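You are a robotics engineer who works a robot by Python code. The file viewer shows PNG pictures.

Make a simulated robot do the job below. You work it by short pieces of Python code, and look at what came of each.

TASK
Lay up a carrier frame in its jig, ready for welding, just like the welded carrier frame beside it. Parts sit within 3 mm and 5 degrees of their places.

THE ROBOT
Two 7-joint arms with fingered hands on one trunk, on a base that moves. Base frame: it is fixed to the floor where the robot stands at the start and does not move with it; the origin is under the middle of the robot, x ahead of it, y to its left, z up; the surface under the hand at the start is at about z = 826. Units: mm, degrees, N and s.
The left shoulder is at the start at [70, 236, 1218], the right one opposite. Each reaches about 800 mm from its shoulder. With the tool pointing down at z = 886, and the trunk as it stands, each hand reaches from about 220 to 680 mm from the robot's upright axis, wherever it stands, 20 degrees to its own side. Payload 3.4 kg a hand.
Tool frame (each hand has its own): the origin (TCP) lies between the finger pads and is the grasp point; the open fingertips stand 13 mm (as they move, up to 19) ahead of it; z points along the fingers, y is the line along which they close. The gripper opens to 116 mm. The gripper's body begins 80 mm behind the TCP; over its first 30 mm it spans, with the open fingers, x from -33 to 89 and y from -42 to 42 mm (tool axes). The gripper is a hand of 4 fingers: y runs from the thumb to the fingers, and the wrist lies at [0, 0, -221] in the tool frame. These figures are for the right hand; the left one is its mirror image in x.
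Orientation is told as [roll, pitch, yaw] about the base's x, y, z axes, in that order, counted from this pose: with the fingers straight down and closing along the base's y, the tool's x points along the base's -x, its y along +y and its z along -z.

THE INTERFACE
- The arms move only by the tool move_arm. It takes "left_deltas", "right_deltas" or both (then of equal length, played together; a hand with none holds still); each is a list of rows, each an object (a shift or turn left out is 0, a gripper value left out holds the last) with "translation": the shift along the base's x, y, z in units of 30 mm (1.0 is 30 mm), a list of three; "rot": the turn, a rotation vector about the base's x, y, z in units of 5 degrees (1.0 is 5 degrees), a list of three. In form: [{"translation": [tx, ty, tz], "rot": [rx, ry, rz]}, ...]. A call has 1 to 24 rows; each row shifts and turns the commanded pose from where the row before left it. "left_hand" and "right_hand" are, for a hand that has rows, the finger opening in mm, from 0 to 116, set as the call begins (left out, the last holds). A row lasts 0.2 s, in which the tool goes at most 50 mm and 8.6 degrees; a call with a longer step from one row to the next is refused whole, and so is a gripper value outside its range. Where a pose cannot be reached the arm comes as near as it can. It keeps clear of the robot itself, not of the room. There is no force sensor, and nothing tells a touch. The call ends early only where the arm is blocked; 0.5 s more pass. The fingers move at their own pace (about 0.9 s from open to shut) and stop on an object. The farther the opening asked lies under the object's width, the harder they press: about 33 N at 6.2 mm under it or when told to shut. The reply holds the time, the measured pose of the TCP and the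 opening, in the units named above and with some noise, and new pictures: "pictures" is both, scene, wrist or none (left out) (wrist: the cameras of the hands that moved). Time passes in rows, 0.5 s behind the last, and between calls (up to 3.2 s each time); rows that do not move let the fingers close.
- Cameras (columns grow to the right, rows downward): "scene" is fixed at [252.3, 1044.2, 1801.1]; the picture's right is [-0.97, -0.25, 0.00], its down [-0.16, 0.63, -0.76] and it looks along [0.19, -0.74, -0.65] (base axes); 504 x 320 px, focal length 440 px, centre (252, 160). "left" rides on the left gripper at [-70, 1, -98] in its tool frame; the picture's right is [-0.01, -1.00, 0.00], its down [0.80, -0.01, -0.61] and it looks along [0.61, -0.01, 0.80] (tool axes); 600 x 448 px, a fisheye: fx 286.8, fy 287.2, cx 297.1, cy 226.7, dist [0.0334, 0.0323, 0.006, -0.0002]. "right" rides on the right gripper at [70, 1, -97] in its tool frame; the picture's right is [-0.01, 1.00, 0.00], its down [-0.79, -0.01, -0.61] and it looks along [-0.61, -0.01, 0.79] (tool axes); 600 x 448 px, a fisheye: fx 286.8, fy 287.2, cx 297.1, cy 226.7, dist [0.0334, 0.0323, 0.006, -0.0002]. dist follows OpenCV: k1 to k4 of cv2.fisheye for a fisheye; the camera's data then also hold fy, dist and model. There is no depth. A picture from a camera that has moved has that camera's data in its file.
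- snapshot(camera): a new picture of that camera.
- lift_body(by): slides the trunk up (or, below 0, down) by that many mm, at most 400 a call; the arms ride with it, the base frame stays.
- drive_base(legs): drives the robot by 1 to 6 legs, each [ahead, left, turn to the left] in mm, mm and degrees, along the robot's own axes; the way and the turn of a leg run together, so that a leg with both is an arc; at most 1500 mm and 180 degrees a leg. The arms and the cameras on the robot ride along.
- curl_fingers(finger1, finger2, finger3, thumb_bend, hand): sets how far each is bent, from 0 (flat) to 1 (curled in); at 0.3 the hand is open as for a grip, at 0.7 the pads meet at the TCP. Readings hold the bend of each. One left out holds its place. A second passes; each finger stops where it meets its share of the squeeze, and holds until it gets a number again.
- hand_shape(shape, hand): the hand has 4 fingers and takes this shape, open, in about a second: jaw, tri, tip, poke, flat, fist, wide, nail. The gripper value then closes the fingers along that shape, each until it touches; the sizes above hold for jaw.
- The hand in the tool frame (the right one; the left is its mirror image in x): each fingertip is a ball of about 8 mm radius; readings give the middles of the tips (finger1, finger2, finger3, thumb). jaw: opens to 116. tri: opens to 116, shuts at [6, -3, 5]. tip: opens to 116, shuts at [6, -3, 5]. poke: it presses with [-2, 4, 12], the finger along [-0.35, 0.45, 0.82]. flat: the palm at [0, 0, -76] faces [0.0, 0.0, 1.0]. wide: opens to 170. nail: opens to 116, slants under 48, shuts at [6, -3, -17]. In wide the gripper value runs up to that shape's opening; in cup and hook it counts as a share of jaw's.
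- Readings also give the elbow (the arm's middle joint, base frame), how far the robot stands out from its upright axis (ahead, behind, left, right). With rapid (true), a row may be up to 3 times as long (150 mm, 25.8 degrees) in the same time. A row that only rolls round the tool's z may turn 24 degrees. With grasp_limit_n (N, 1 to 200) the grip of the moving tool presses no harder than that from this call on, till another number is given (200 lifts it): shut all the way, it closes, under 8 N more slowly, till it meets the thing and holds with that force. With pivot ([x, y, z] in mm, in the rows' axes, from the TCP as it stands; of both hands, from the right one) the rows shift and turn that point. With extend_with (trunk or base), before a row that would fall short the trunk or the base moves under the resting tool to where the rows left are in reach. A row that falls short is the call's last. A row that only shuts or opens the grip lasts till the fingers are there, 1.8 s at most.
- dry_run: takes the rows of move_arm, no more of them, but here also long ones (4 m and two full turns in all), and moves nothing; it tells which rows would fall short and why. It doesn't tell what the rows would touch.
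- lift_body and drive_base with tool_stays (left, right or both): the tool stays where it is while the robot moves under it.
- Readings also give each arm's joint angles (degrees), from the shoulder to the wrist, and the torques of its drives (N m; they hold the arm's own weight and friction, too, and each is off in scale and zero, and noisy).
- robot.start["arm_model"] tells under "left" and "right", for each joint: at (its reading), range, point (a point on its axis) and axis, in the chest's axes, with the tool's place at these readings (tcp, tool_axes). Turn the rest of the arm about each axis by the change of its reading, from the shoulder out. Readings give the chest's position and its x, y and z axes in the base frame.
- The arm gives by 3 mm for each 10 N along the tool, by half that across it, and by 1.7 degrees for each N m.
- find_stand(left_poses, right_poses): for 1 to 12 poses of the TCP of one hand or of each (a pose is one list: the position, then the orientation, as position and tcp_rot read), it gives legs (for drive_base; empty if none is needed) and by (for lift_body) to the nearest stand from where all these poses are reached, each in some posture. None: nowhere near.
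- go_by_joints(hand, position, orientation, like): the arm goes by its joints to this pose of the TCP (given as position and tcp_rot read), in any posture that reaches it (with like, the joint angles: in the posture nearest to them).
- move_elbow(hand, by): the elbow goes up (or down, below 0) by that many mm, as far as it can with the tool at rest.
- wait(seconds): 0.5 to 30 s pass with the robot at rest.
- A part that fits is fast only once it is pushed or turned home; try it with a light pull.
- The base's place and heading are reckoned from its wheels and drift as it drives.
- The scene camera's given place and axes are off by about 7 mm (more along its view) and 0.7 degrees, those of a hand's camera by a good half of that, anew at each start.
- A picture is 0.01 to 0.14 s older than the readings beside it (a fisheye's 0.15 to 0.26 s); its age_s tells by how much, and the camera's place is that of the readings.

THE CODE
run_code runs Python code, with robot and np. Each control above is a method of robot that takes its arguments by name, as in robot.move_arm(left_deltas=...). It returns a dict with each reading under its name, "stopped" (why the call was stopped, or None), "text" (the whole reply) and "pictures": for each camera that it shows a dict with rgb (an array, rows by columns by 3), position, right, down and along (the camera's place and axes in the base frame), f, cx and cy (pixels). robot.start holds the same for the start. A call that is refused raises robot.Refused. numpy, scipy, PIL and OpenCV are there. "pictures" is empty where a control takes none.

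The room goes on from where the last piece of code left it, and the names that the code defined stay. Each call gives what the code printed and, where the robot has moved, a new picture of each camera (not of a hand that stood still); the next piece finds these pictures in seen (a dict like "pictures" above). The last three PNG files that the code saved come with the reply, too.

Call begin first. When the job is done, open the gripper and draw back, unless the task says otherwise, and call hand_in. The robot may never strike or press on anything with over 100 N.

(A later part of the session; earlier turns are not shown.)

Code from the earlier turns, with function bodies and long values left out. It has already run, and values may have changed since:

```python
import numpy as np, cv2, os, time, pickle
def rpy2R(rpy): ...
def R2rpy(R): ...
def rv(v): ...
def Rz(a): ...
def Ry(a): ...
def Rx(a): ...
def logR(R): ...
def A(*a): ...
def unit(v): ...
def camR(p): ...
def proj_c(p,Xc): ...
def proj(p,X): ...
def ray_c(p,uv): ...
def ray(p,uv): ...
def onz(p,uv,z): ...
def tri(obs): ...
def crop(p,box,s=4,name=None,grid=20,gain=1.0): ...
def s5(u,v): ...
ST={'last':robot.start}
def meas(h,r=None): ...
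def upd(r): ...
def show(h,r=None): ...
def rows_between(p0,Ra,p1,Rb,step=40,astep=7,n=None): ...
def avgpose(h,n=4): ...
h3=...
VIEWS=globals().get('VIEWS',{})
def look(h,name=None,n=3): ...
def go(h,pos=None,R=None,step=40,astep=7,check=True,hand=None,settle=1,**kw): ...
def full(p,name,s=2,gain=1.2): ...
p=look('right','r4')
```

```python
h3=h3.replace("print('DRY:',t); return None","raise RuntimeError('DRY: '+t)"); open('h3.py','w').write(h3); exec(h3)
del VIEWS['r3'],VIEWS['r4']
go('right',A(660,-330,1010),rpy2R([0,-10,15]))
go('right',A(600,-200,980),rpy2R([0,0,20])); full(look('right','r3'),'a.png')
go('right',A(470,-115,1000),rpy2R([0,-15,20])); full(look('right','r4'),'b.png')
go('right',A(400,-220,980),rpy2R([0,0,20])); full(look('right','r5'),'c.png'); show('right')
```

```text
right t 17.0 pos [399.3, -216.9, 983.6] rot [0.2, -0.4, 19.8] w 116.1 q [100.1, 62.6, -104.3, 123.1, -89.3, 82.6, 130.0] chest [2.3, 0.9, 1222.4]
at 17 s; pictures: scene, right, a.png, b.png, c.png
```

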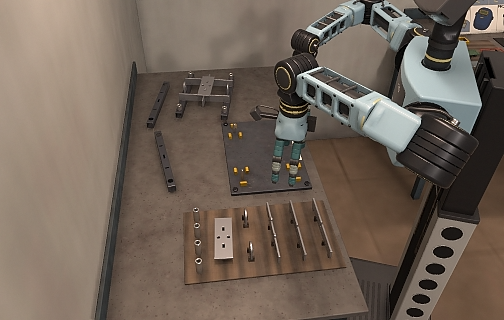

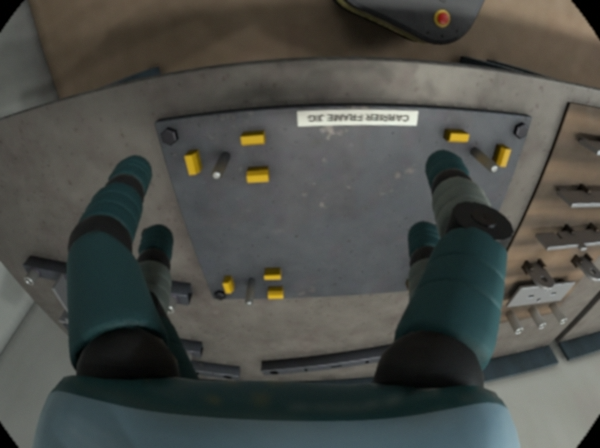

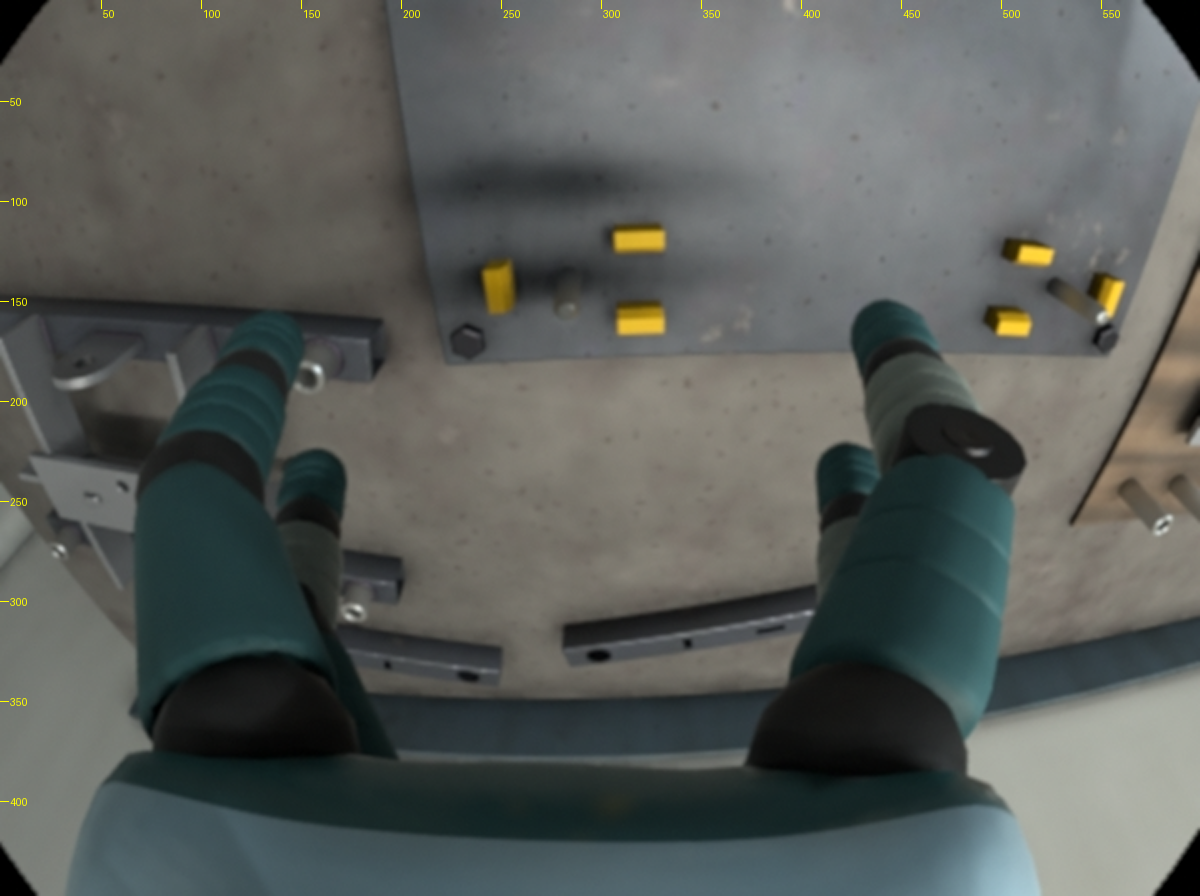

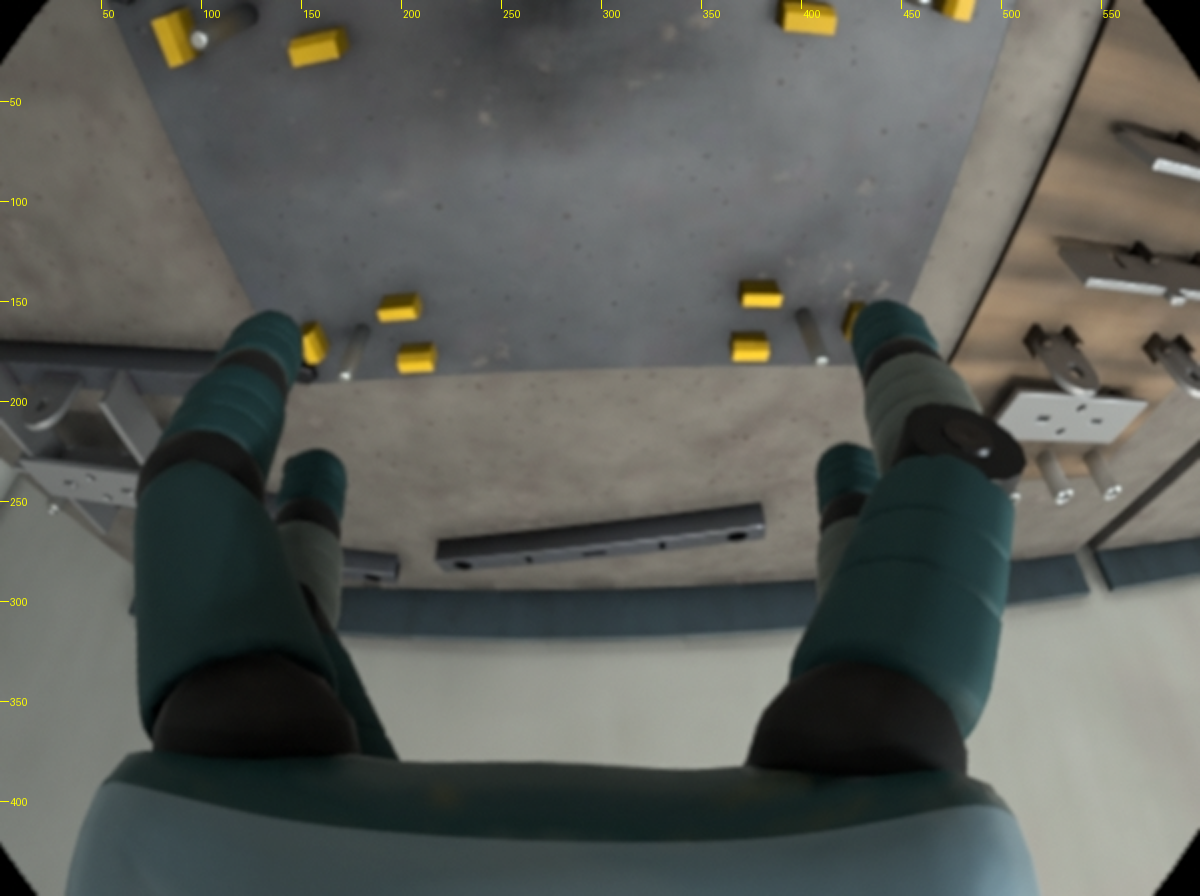

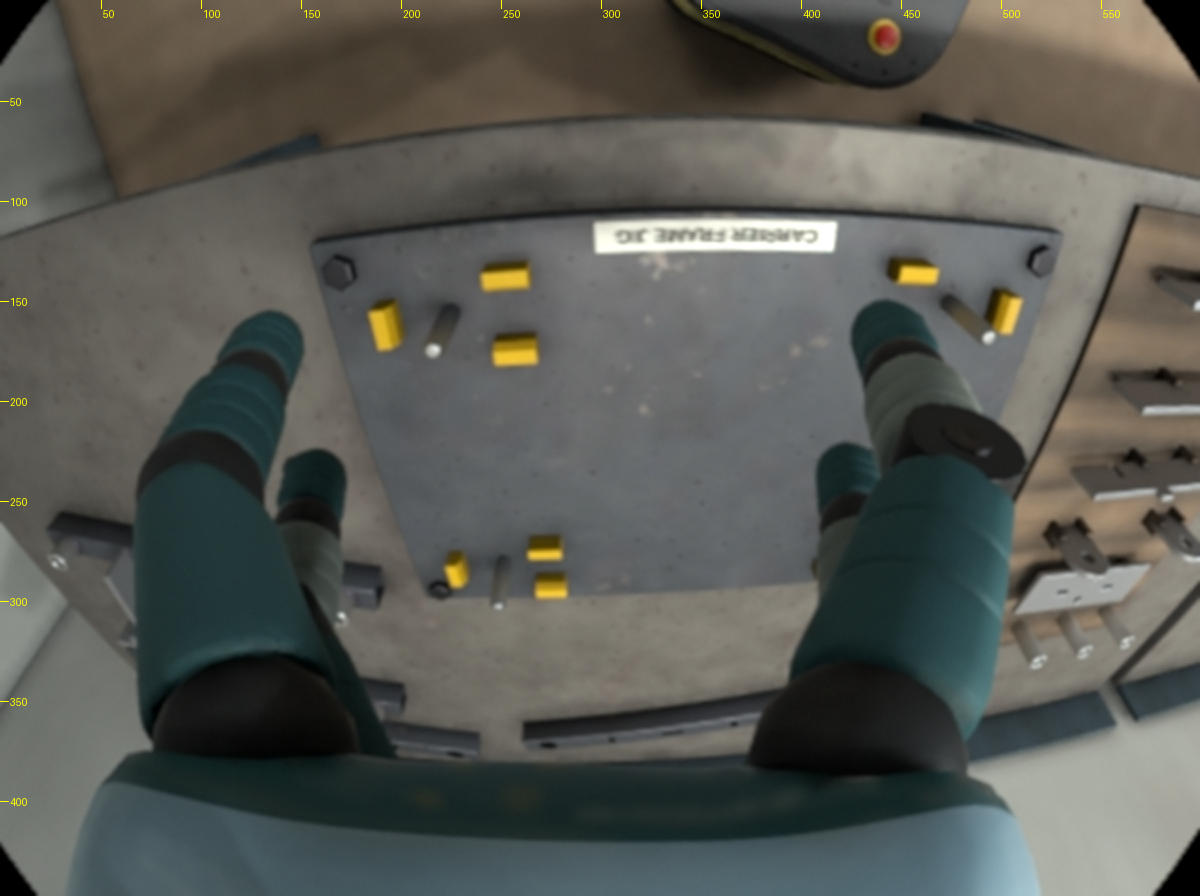

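```python
go('right',A(450,-280,1060),rpy2R([0,0,20]))
go('left',A(560,310,1010),rpy2R([0,0,20])); full(look('left','l0'),'a.png'); show('left')
go('left',A(440,270,990),rpy2R([0,15,20])); full(look('left','l1'),'b.png'); show('left')
```

```text
left t 20.3 pos [557.3, 309.4, 1008.8] rot [0.0, -0.1, 19.9] w 115.9 q [-55.9, 143.9, 35.0, 76.5, -53.6, 68.2, -50.4] chest [3.1, 1.3, 1217.7]
left t 22.5 pos [441.7, 272.5, 992.1] rot [-0.1, 14.9, 20.3] w 115.9 q [-49.5, 135.9, 32.4, 96.9, -50.1, 72.7, -42.8] chest [3.0, 0.4, 1216.1]
at 22 s; pictures: scene, right, left, a.png, b.png
```

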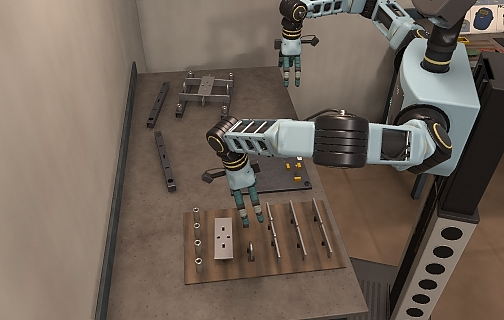

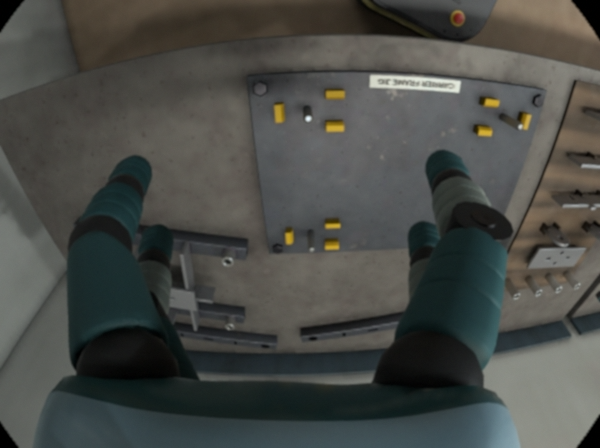

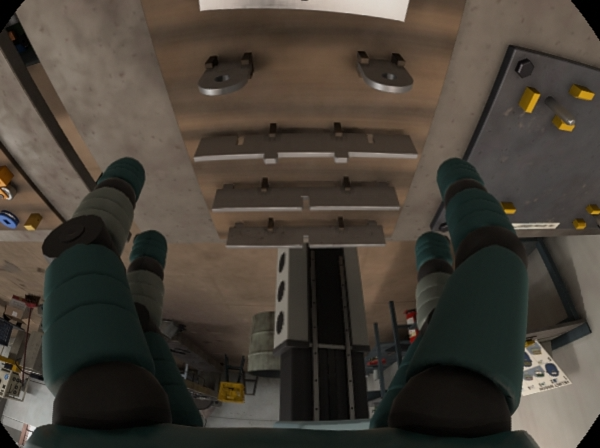

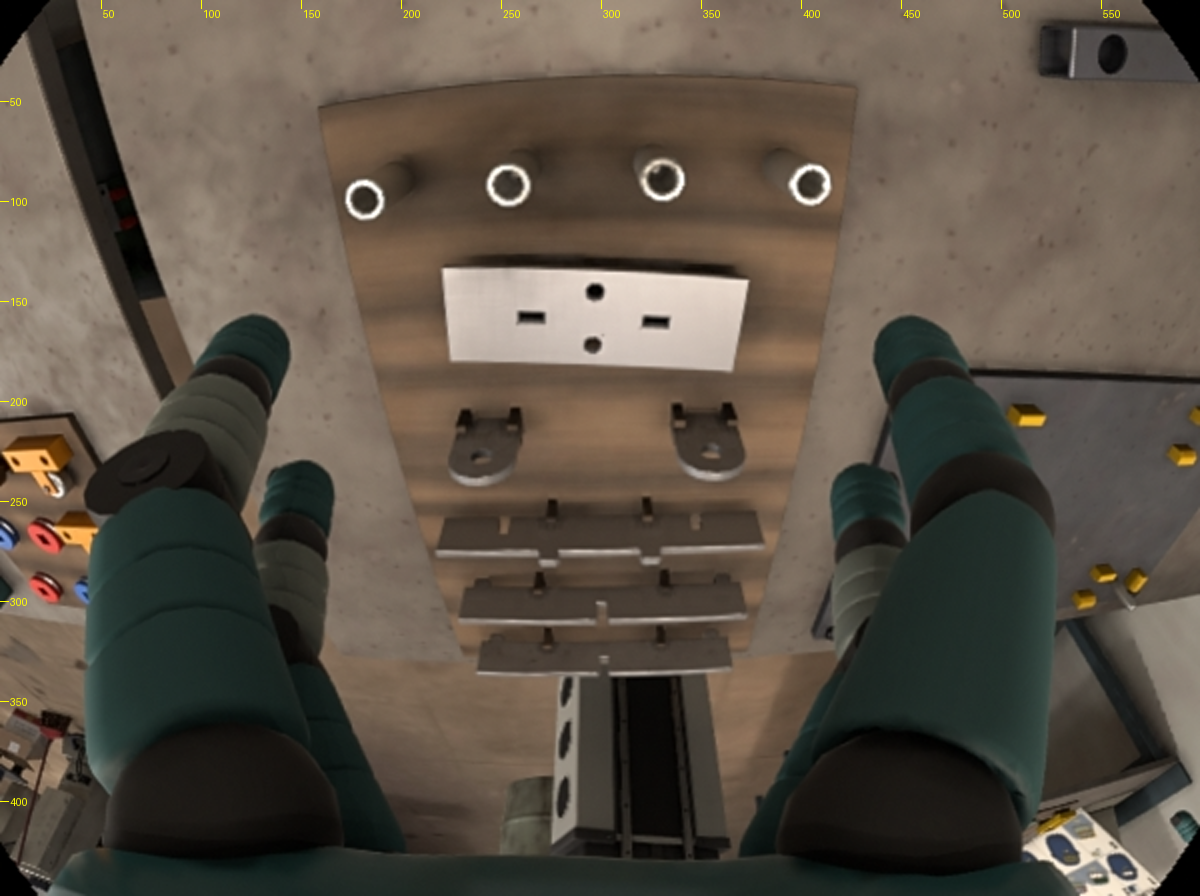

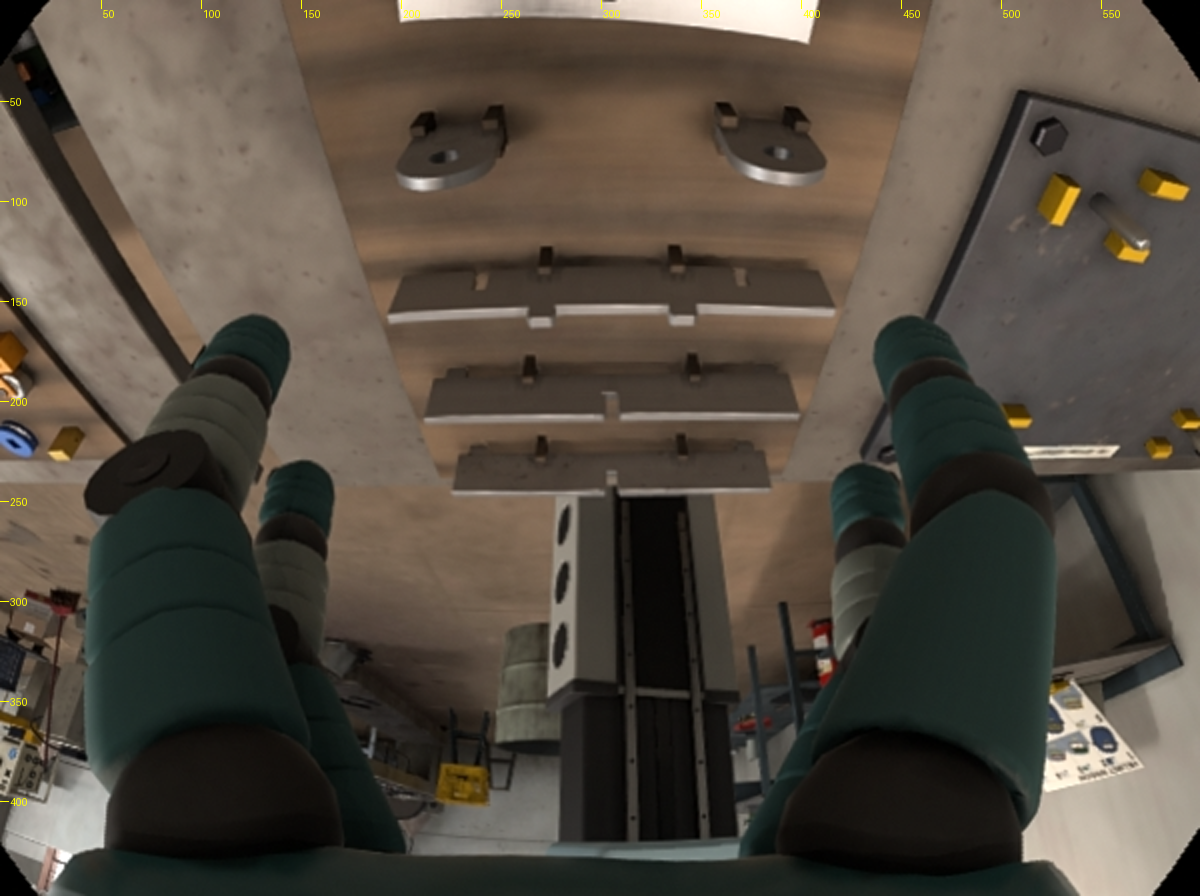

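```python
go('left',A(370,240,935),rpy2R([0,15,20])); full(look('left','l2'),'a.png'); show('left')
go('left',A(440,268,935),rpy2R([0,15,20])); full(look('left','l3'),'b.png'); show('left')
go('left',A(510,292,935),rpy2R([0,10,20])); full(look('left','l4'),'c.png'); show('left')
```

```text
left t 23.6 pos [370.2, 239.9, 935.8] rot [0.0, 14.8, 19.8] w 115.9 q [-48.5, 134.1, 26.6, 115.4, -57.8, 59.0, -31.1] chest [2.8, 0.3, 1216.1]
left t 24.7 pos [434.9, 265.5, 938.0] rot [0.1, 15.2, 19.9] w 115.9 q [-56.5, 137.8, 31.2, 97.2, -52.1, 65.0, -42.5] chest [2.5, 0.3, 1216.1]
left t 25.8 pos [509.2, 293.3, 932.4] rot [0.2, 10.5, 19.9] w 115.9 q [-64.4, 143.4, 34.4, 78.3, -50.0, 67.0, -51.4] chest [2.8, 0.3, 1216.1]
at 26 s; pictures: scene, left, a.png, b.png, c.png
```

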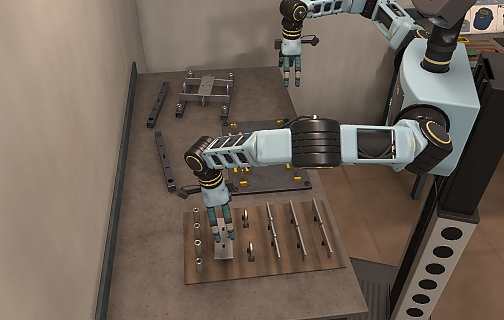

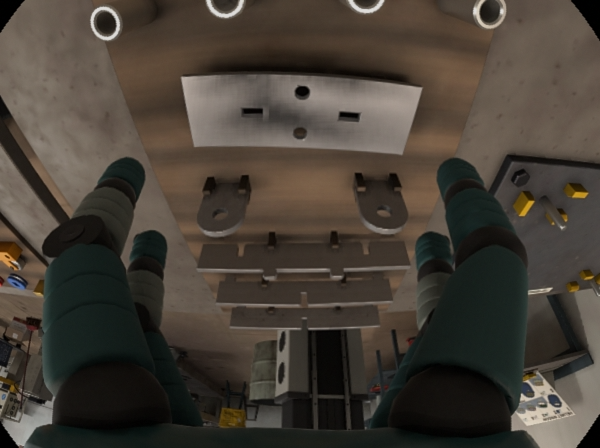

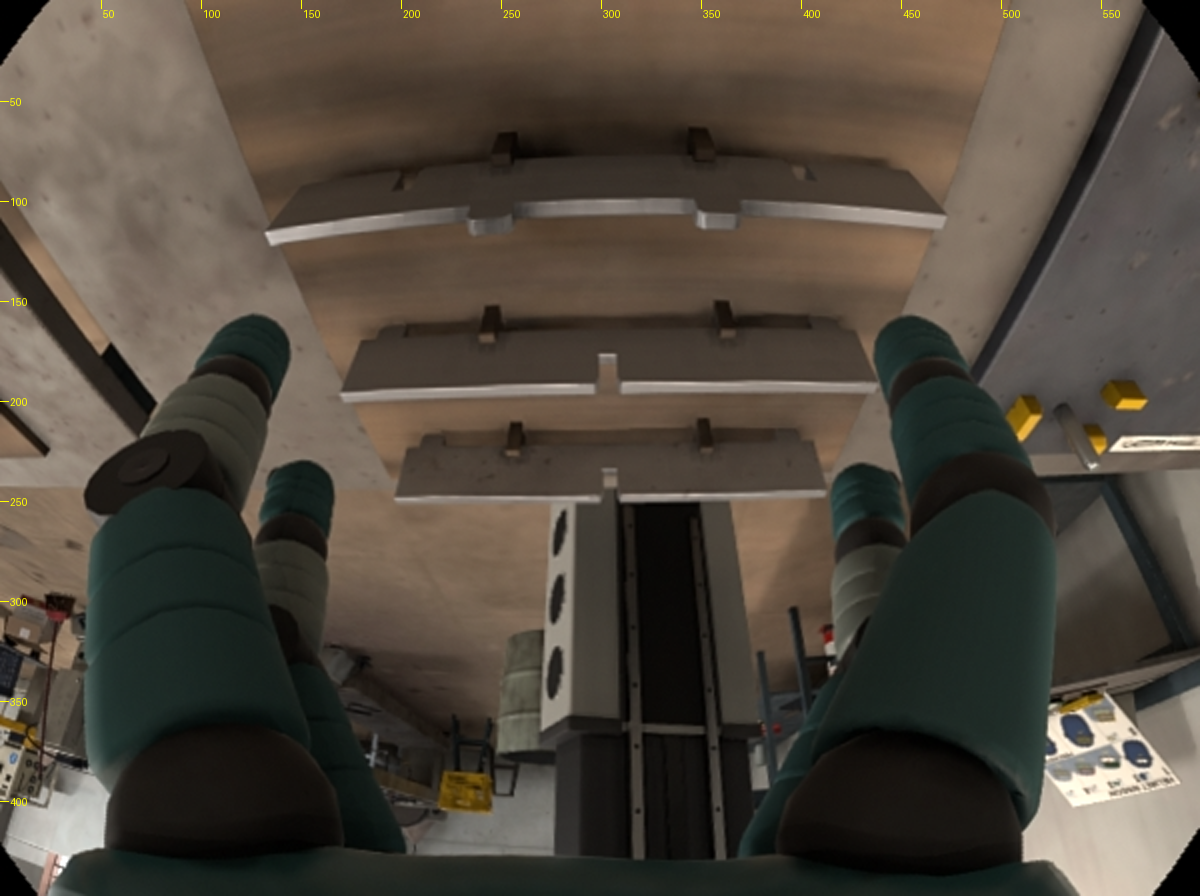

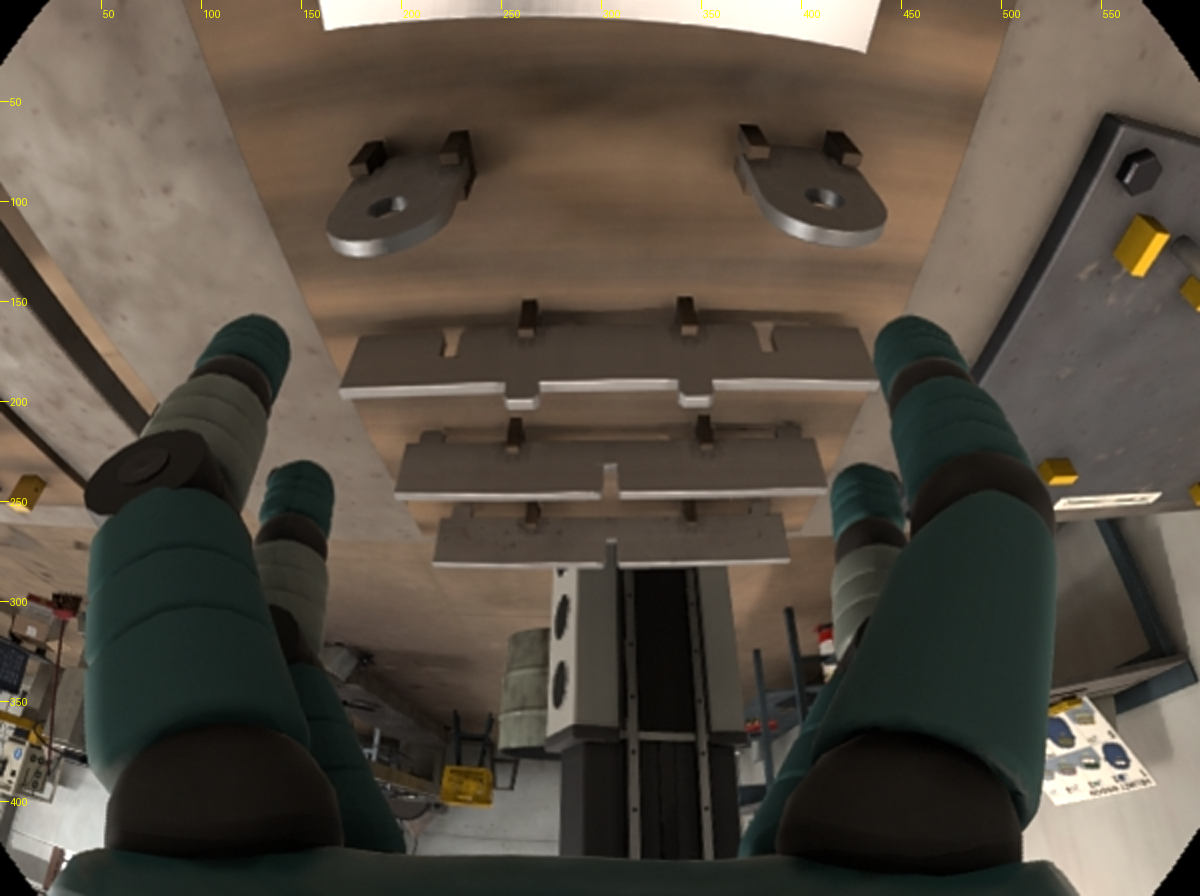

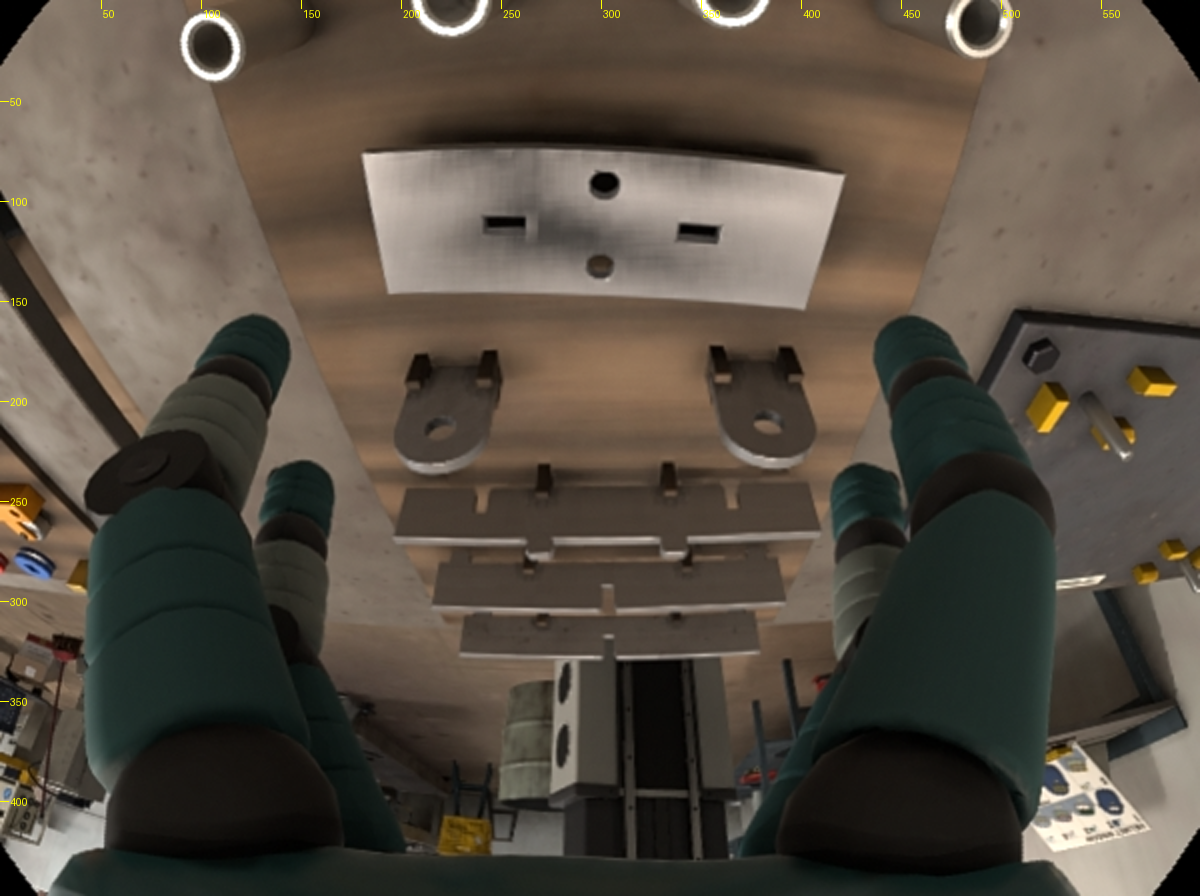

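```python
for k,p in VIEWS.items():
    print(k,p['tcp'],p['R'].T@(p['position']-p['tcp']),logR(p['R'].T@camR(p)))
for i in range(3):
    upd(robot.wait(seconds=0.5)); show('left')
for d in [(0,0,0),(0,0,10),(0,0,10),(0,0,0),(1,0,0),(1,0,0),(1,0,0),(-1,0,0),(-1,0,0),(0,1,0),(0,1,0),(0,-1,0),(0,0,0)]:
    upd(robot.move_arm(left_deltas=[{'translation':[x/30 for x in d]}])); print(d,end=' '); show('left')
```

```text
r0 [ 501.2 -109.8 1060.1] [ 71.8   -0.31 -96.73] [-29.24 -29.51  86.87]
r1 [ 639.4 -291.  1041.2] [ 69.27   1.59 -97.5 ] [-29.14 -29.51  87.05]
r2 [ 704.5 -395.8  984. ] [ 70.49  -0.71 -96.54] [-29.07 -29.35  86.9 ]
r3 [ 600.7 -198.7  978.3] [ 69.41   0.31 -96.74] [-29.16 -29.25  86.91]
r4 [ 471.7 -115.7  999.6] [ 69.14   0.69 -98.03] [-29.1  -29.4   86.99]
r5 [ 399.3 -216.9  983.6] [ 70.21  -1.13 -98.  ] [-29.22 -29.37  86.94]
l0 [ 557.3  309.4 1008.8] [-69.31  -0.57 -97.08] [-29.26  29.28 -86.96]
l1 [441.7 272.5 992.1] [-71.65   0.27 -97.09] [-29.23  29.58 -87.06]
l2 [370.2 239.9 935.8] [-69.74  -0.11 -96.62] [-29.31  29.46 -87.03]
l3 [434.9 265.5 938. ] [-70.71   0.63 -95.69] [-29.24  29.49 -87.02]
l4 [509.2 293.3 932.4] [-69.4    0.48 -97.38] [-29.    29.32 -87.05]
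left t 26.3 pos [509.6, 293.3, 932.1] rot [0.2, 10.4, 19.9] w 115.9 q [-64.3, 143.4, 34.4, 78.4, -50.1, 66.9, -51.3] chest [3.2, 0.3, 1216.1]
left t 26.8 pos [509.7, 293.3, 932.1] rot [0.2, 10.4, 19.9] w 115.9 q [-64.3, 143.4, 34.4, 78.3, -50.1, 66.9, -51.3] chest [3.3, 0.3, 1216.1]
left t 27.3 pos [509.6, 293.3, 932.1] rot [0.2, 10.4, 19.9] w 115.9 q [-64.3, 143.4, 34.4, 78.3, -50.1, 66.9, -51.3] chest [3.3, 0.3, 1216.1]
(0, 0, 0) left t 27.6 pos [509.6, 293.3, 932.1] rot [0.2, 10.4, 19.9] w 115.9 q [-64.3, 143.4, 34.4, 78.3, -50.1, 66.9, -51.3] chest [3.3, 0.3, 1216.1]
(0, 0, 10) left t 28.4 pos [511.1, 294.0, 941.1] rot [0.2, 10.4, 19.9] w 115.9 q [-63.3, 143.3, 34.5, 78.3, -49.8, 67.9, -51.3] chest [3.2, 0.3, 1216.1]
(0, 0, 10) left t 29.0 pos [511.6, 294.4, 952.2] rot [0.2, 10.4, 19.9] w 115.9 q [-62.0, 143.1, 34.5, 78.6, -49.6, 69.0, -51.3] chest [3.1, 0.3, 1216.1]
(0, 0, 0) left t 29.3 pos [512.0, 294.4, 952.3] rot [0.2, 10.4, 19.9] w 115.9 q [-62.0, 143.1, 34.5, 78.6, -49.5, 69.1, -51.3] chest [3.4, 0.3, 1216.1]
(1, 0, 0) left t 30.0 pos [513.0, 294.3, 951.9] rot [0.2, 10.4, 20.0] w 115.9 q [-62.4, 143.4, 34.7, 77.9, -49.3, 69.2, -51.6] chest [3.3, 0.3, 1216.1]
(1, 0, 0) left t 30.6 pos [513.4, 294.5, 950.3] rot [0.2, 10.4, 19.9] w 115.9 q [-62.7, 143.7, 34.8, 77.4, -49.2, 69.3, -51.7] chest [3.3, 0.3, 1216.1]
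(1, 0, 0) left t 31.0 pos [514.9, 293.9, 950.4] rot [0.2, 10.4, 19.9] w 115.9 q [-62.8, 143.9, 34.9, 77.0, -49.1, 69.4, -51.9] chest [3.2, 0.3, 1216.1]
(-1, 0, 0) left t 31.2 pos [515.1, 293.8, 950.3] rot [0.2, 10.4, 19.9] w 115.9 q [-62.8, 143.9, 34.9, 77.0, -49.1, 69.4, -51.9] chest [3.3, 0.3, 1216.1]
(-1, 0, 0) left t 31.5 pos [517.1, 293.8, 950.8] rot [0.2, 10.4, 19.9] w 115.9 q [-62.9, 143.9, 34.9, 76.9, -49.1, 69.4, -51.8] chest [3.3, 0.3, 1216.1]
(0, 1, 0) left t 32.1 pos [514.2, 294.6, 950.3] rot [0.2, 10.4, 19.9] w 115.9 q [-62.8, 143.8, 34.8, 77.0, -49.1, 69.4, -52.0] chest [3.2, 0.3, 1216.1]
(0, 1, 0) left t 32.7 pos [516.2, 296.2, 950.5] rot [0.2, 10.4, 19.9] w 115.9 q [-62.8, 143.6, 34.7, 77.0, -49.2, 69.4, -52.1] chest [3.3, 0.4, 1216.1]
(0, -1, 0) left t 33.3 pos [515.8, 296.1, 949.4] rot [0.2, 10.4, 19.9] w 115.9 q [-63.0, 143.8, 34.8, 76.9, -49.1, 69.3, -52.0] chest [3.3, 0.3, 1216.1]
(0, 0, 0) left t 33.6 pos [515.9, 296.0, 949.4] rot [0.2, 10.4, 19.9] w 115.9 q [-63.0, 143.8, 34.8, 76.9, -49.1, 69.3, -52.0] chest [3.3, 0.3, 1216.1]
at 34 s; pictures: scene, left
```

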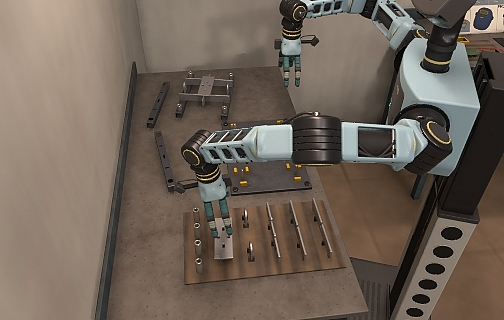

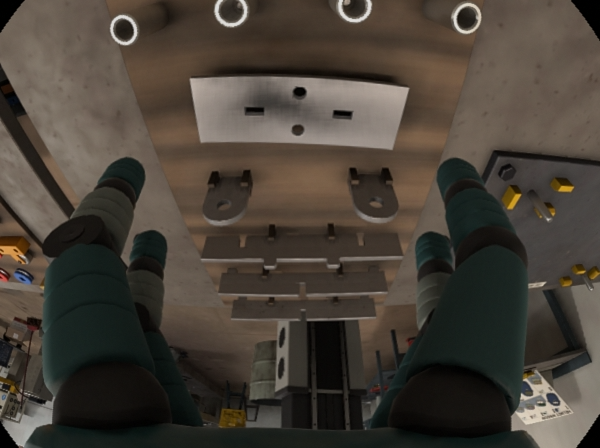

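```python
T=[]
for d in [(0,0,0),(-2,0,0),(-2,0,0),(-2,0,0),(-1,0,0),(-1,0,0),(0,2,0),(0,2,0),(0,1,0),(0,1,0),(0,-1,0),(0,-1,0),(0,-1,0),(0,-1,0)]:
    r=upd(robot.move_arm(left_deltas=[{'translation':[x/30 for x in d]},{},{}])); p=look('left',n=1); T.append(p)
    g=lambda p: cv2.cvtColor(p['rgb'],cv2.COLOR_RGB2GRAY)
    pts=np.float32([[255,111],[342,114],[299,92],[298,130]]).reshape(-1,1,2)
    q,_,_=cv2.calcOpticalFlowPyrLK(g(T[0]).astype(np.uint8),g(p).astype(np.uint8),pts,None,winSize=(25,25))
    X=onz(p,q.reshape(-1,2),850).mean(0)
    print(d,r['time_s'],r['left_position'],p['position'],np.round(p['along']*1000,1),(q-pts).reshape(-1,2).mean(0),X[:2])
```

```text
(0, 0, 0) 34.3 [515.9, 296.0, 949.5] [ 596.8  323.7 1032.1] [-695.4 -254.3 -672.1] [0. 0.] [517.29 294.28]
(-2, 0, 0) 35.0 [513.9, 295.0, 949.1] [ 594.9  324.6 1030.5] [-694.4 -254.9 -672.9] [ 1.03 -1.93] [518.01 295.08]
(-2, 0, 0) 35.8 [511.4, 294.7, 948.5] [ 591.7  323.7 1031.1] [-694.  -255.3 -673.1] [ 0.86 -6.3 ] [517.68 295.18]
(-2, 0, 0) 36.5 [507.9, 294.2, 948.8] [ 589.9  325.6 1033. ] [-694.5 -254.4 -673. ] [ 2.86 -8.27] [516.81 296.32]
(-1, 0, 0) 37.2 [507.1, 295.0, 949.6] [ 588.6  324.3 1032. ] [-694.8 -254.9 -672.5] [ 3.72 -9.44] [516.81 294.78]
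(-1, 0, 0) 37.9 [507.1, 294.9, 949.6] [ 588.6  324.2 1031.9] [-695.1 -254.9 -672.3] [ 3.39 -8.56] [516.07 294.74]
(0, 2, 0) 38.6 [507.5, 297.4, 949.9] [ 588.4  325.4 1032.2] [-695.1 -255.1 -672.2] [ 5.71 -9.54] [516.95 294.73]
(0, 2, 0) 39.3 [509.6, 298.3, 950.5] [ 589.6  328.  1033.5] [-694.9 -254.7 -672.5] [ 8.68 -8.68] [517.86 294.97]
(0, 1, 0) 40.0 [507.5, 299.9, 950.4] [ 589.1  328.2 1031.6] [-695.2 -253.8 -672.5] [ 9.67 -8.5 ] [518.16 295.02]
(0, 1, 0) 40.7 [507.9, 301.4, 951.1] [ 589.   330.9 1032.3] [-694.3 -253.8 -673.5] [12.05 -7.53] [518.   295.81]
(0, -1, 0) 41.4 [507.5, 299.9, 949.6] [ 589.3  330.6 1031.8] [-694.3 -253.9 -673.5] [11.97 -7.13] [518.21 295.52]
(0, -1, 0) 42.2 [507.6, 299.8, 949.0] [ 587.7  328.6 1030.9] [-693.7 -256.4 -673.1] [10.97 -6.97] [516.62 294.  ]
(0, -1, 0) 42.8 [508.5, 299.5, 949.0] [ 588.   327.8 1033.2] [-694.4 -254.7 -673. ] [ 7.77 -6.78] [514.99 295.04]
(0, -1, 0) 43.5 [506.9, 296.7, 950.0] [ 588.6  325.  1033.1] [-694.9 -256.2 -672. ] [ 6.7  -8.76] [516.54 292.99]
at 44 s; pictures: scene, left
```

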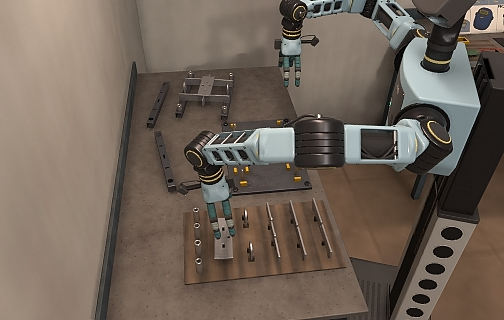

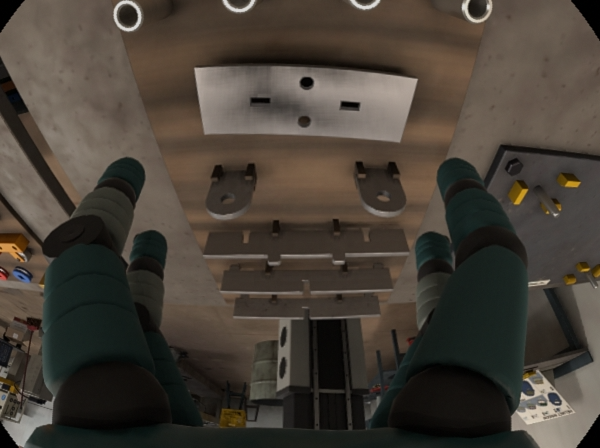

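```python
for h,pose in [('right',[975,-292,842,0,0,-79]),('left',[975,-292,842,0,0,-79]),('left',[820,20,842,0,0,-58]),('right',[820,20,842,0,0,-58])]:
    r=robot.find_stand(**{h+'_poses':[pose]}); print(h,pose,r['text'])
go('left',A(500,290,1050),rpy2R([0,0,20]))
go('right',A(330,-380,1020),rpy2R([0,0,20]))
go('right',A(250,-420,960),rpy2R([0,0,80])); full(look('right','r6'),'a.png',gain=1.5); show('right')
```

```text
right [975, -292, 842, 0, 0, -79] legs: [[375.0, -225.0, 0.0], [0.0, 0.0, 30.0]]
by: 0.0
left [975, -292, 842, 0, 0, -79] legs: [[375.0, -450.0, 0.0], [0.0, 0.0, -30.0]]
by: 0.0
left [820, 20, 842, 0, 0, -58] legs: [[300.0, -150.0, 0.0]]
by: -100.0
right [820, 20, 842, 0, 0, -58] legs: [[225.0, 75.0, 0.0], [0.0, 0.0, 30.0]]
by: 0.0
right t 49.8 pos [246.5, -418.0, 962.6] rot [-0.3, -0.1, 79.9] w 116.1 q [102.3, 123.8, -106.3, 139.9, -99.1, 90.9, 27.1] chest [1.8, -1.1, 1218.1]
at 50 s; pictures: scene, right, left, a.png
```

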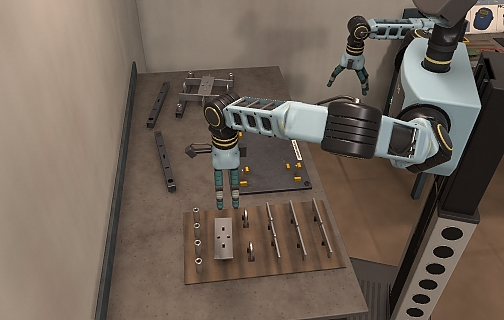

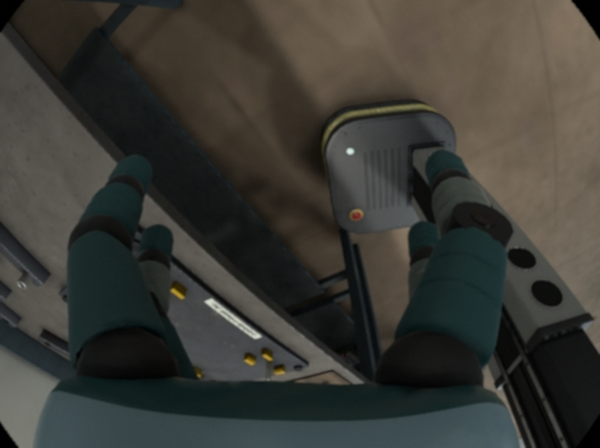

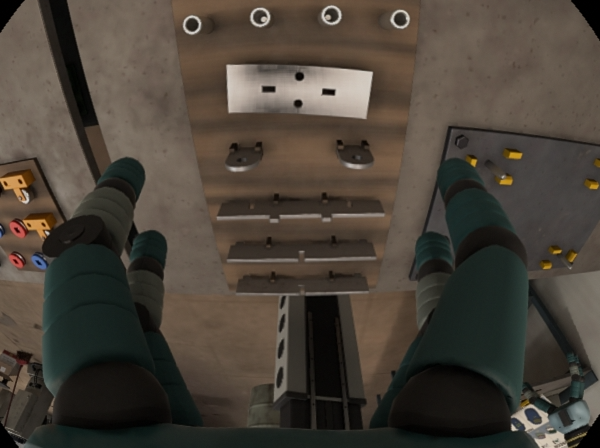

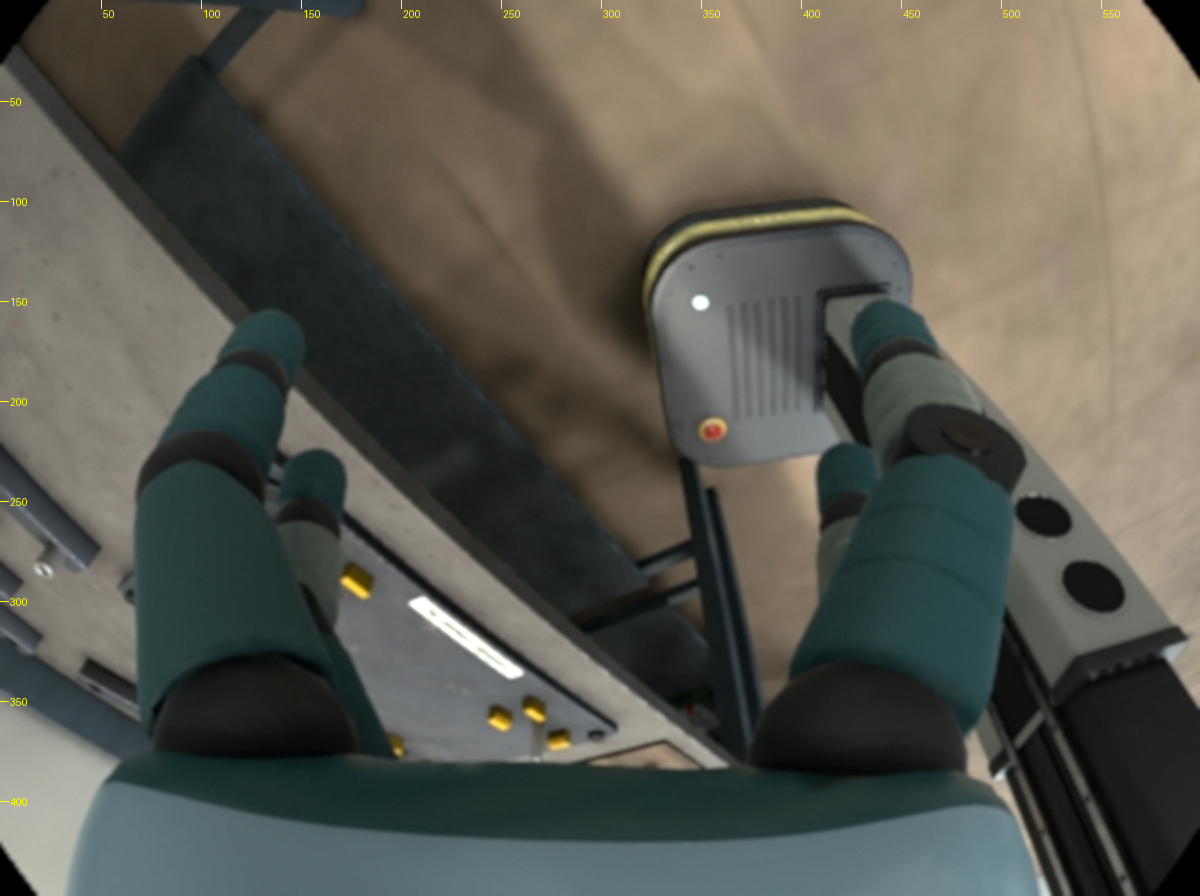

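```python
B=Rz(20)
def uv(X): return np.asarray(X)@B
p=VIEWS['r6']
for n,px,zs in [('shelf R',(98,28),(150,200,250,300)),('shelf L',(322,287),(150,200,250,300)),('leg L foot',(344,235),(0,)),('leg2 foot',(356,246),(0,)),('leg R foot',(178,3),(0,)),('rail R at leg',(127,6),(150,200,250,300)),('rail L at leg',(346,273),(150,200,250,300)),('edge',(5,35),(826,)),('edge',(300,335),(826,))]:
    print(n,[uv(onz(p,px,z)) for z in zs])
for px in [(325,150),(340,225),(360,233),(345,122),(410,112),(440,120),(455,145)]:
    print(px,[onz(p,px,z) for z in (150,200,250)])
print('estop',tri([(VIEWS['r5'],(442,18)),(p,(356,215))]))
```

```text
shelf R [array([ 554.97, -942.89,  150.  ]), array([ 527.44, -920.64,  200.  ]), array([ 499.9, -898.4,  250. ]), array([ 472.36, -876.16,  300.  ])]
shelf L [array([494.22, 435.9 , 150.  ]), array([470.02, 382.39, 200.  ]), array([445.82, 328.87, 250.  ]), array([421.63, 275.36, 300.  ])]
leg L foot [array([302.16, 313.54,   0.  ])]
leg2 foot [array([279.3 , 408.62,   0.  ])]
leg R foot [array([ 335.46, -866.94,    0.  ])]
rail R at leg [array([ 429.95, -922.26,  150.  ]), array([ 409.29, -901.15,  200.  ]), array([ 388.62, -880.04,  250.  ]), array([ 367.95, -858.93,  300.  ])]
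rail L at leg [array([353.13, 405.56, 150.  ]), array([336.69, 353.71, 200.  ]), array([320.24, 301.87, 250.  ]), array([303.79, 250.02, 300.  ])]
edge [array([ 265.84, -712.33,  826.  ])]
edge [array([ 248.16, -202.38,  826.  ])]
(325, 150) [array([ 214.48, -107.77,  150.  ]), array([ 215.59, -128.62,  200.  ]), array([ 216.69, -149.47,  250.  ])]
(340, 225) [array([196.56, 218.28, 150.  ]), array([198.65, 179.52, 200.  ]), array([200.74, 140.76, 250.  ])]
(360, 233) [array([118.08, 274.33, 150.  ]), array([124.49, 232.49, 200.  ]), array([130.89, 190.64, 250.  ])]
(345, 122) [array([ 136.21, -195.7 ,  150.  ]), array([ 141.62, -211.72,  200.  ]), array([ 147.02, -227.74,  250.  ])]
(410, 112) [array([ -84.49, -203.45,  150.  ]), array([ -66.96, -219.04,  200.  ]), array([ -49.43, -234.63,  250.  ])]
(440, 120) [array([-194.3 , -165.57,  150.  ]), array([-170.74, -183.25,  200.  ]), array([-147.17, -200.92,  250.  ])]
(455, 145) [array([-259.93,  -66.08,  150.  ]), array([-232.76,  -89.21,  200.  ]), array([-205.58, -112.35,  250.  ])]
estop (array([137.14, 102.25, 261.58]), [2.09, 1.64])
at 50 s; pictures: none, as the robot has not moved
```

```python
go('right',A(380,-380,1060),rpy2R([0,0,0]))
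go('left',A(470,250,1050),rpy2R([0,0,0]))
r=upd(robot.drive_base(legs=[[125,-225,0],[0,0,21.5]])); print(r['text'])
```

```text
time_s: 56.9
left_position: [463.2, 181.5, 1050.6]
left_tcp_rot: [-0.3, -0.4, 22.5]
left_grip_width: 115.9
left_shape: jaw
left_bend: [0.3, 0.3, 0.3, 0.3]
left_fingertips: [[-19.0, 66.4, 5.0], [19.0, 65.7, 5.5], [19.2, -65.9, 5.4], [-19.0, -65.4, 4.4]]
left_joint angles: [-40.9, 136.3, 36.6, 104.1, -59.5, 69.5, -51.3]
left_joint torques: [10.03, 3.99, 5.1, -2.82, -0.01, -0.11, -0.04]
left_elbow: [173.6, 239.2, 1362.9]
right_position: [618.7, -434.8, 1057.5]
right_tcp_rot: [0.1, 0.2, 22.6]
right_grip_width: 116.1
right_shape: jaw
right_bend: [0.3, 0.3, 0.3, 0.3]
right_fingertips: [[18.8, 65.5, 4.9], [-19.3, 66.6, 5.3], [-19.1, -66.3, 5.7], [18.1, -66.1, 5.3]]
right_joint angles: [107.8, 88.1, -96.8, 118.5, -84.0, 99.5, 120.5]
right_joint torques: [6.12, -2.42, 6.11, -2.02, 0.01, 0.12, 0.04]
right_elbow: [418.0, -656.5, 1227.8]
trunk travel left (down, up): [-726.0, 214.0]
robot x, y, heading: [120.6, -230.5, 22.6]
stands out: [566.0, 263.0, 491.0, 571.0]
chest position: [124.7, -228.2, 1219.4]
chest axes: [[0.9244, 0.3814, -0.0024], [-0.3814, 0.9244, -0.0004], [0.0021, 0.0012, 1.0]]
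at 57 s; pictures: scene, right, left
```

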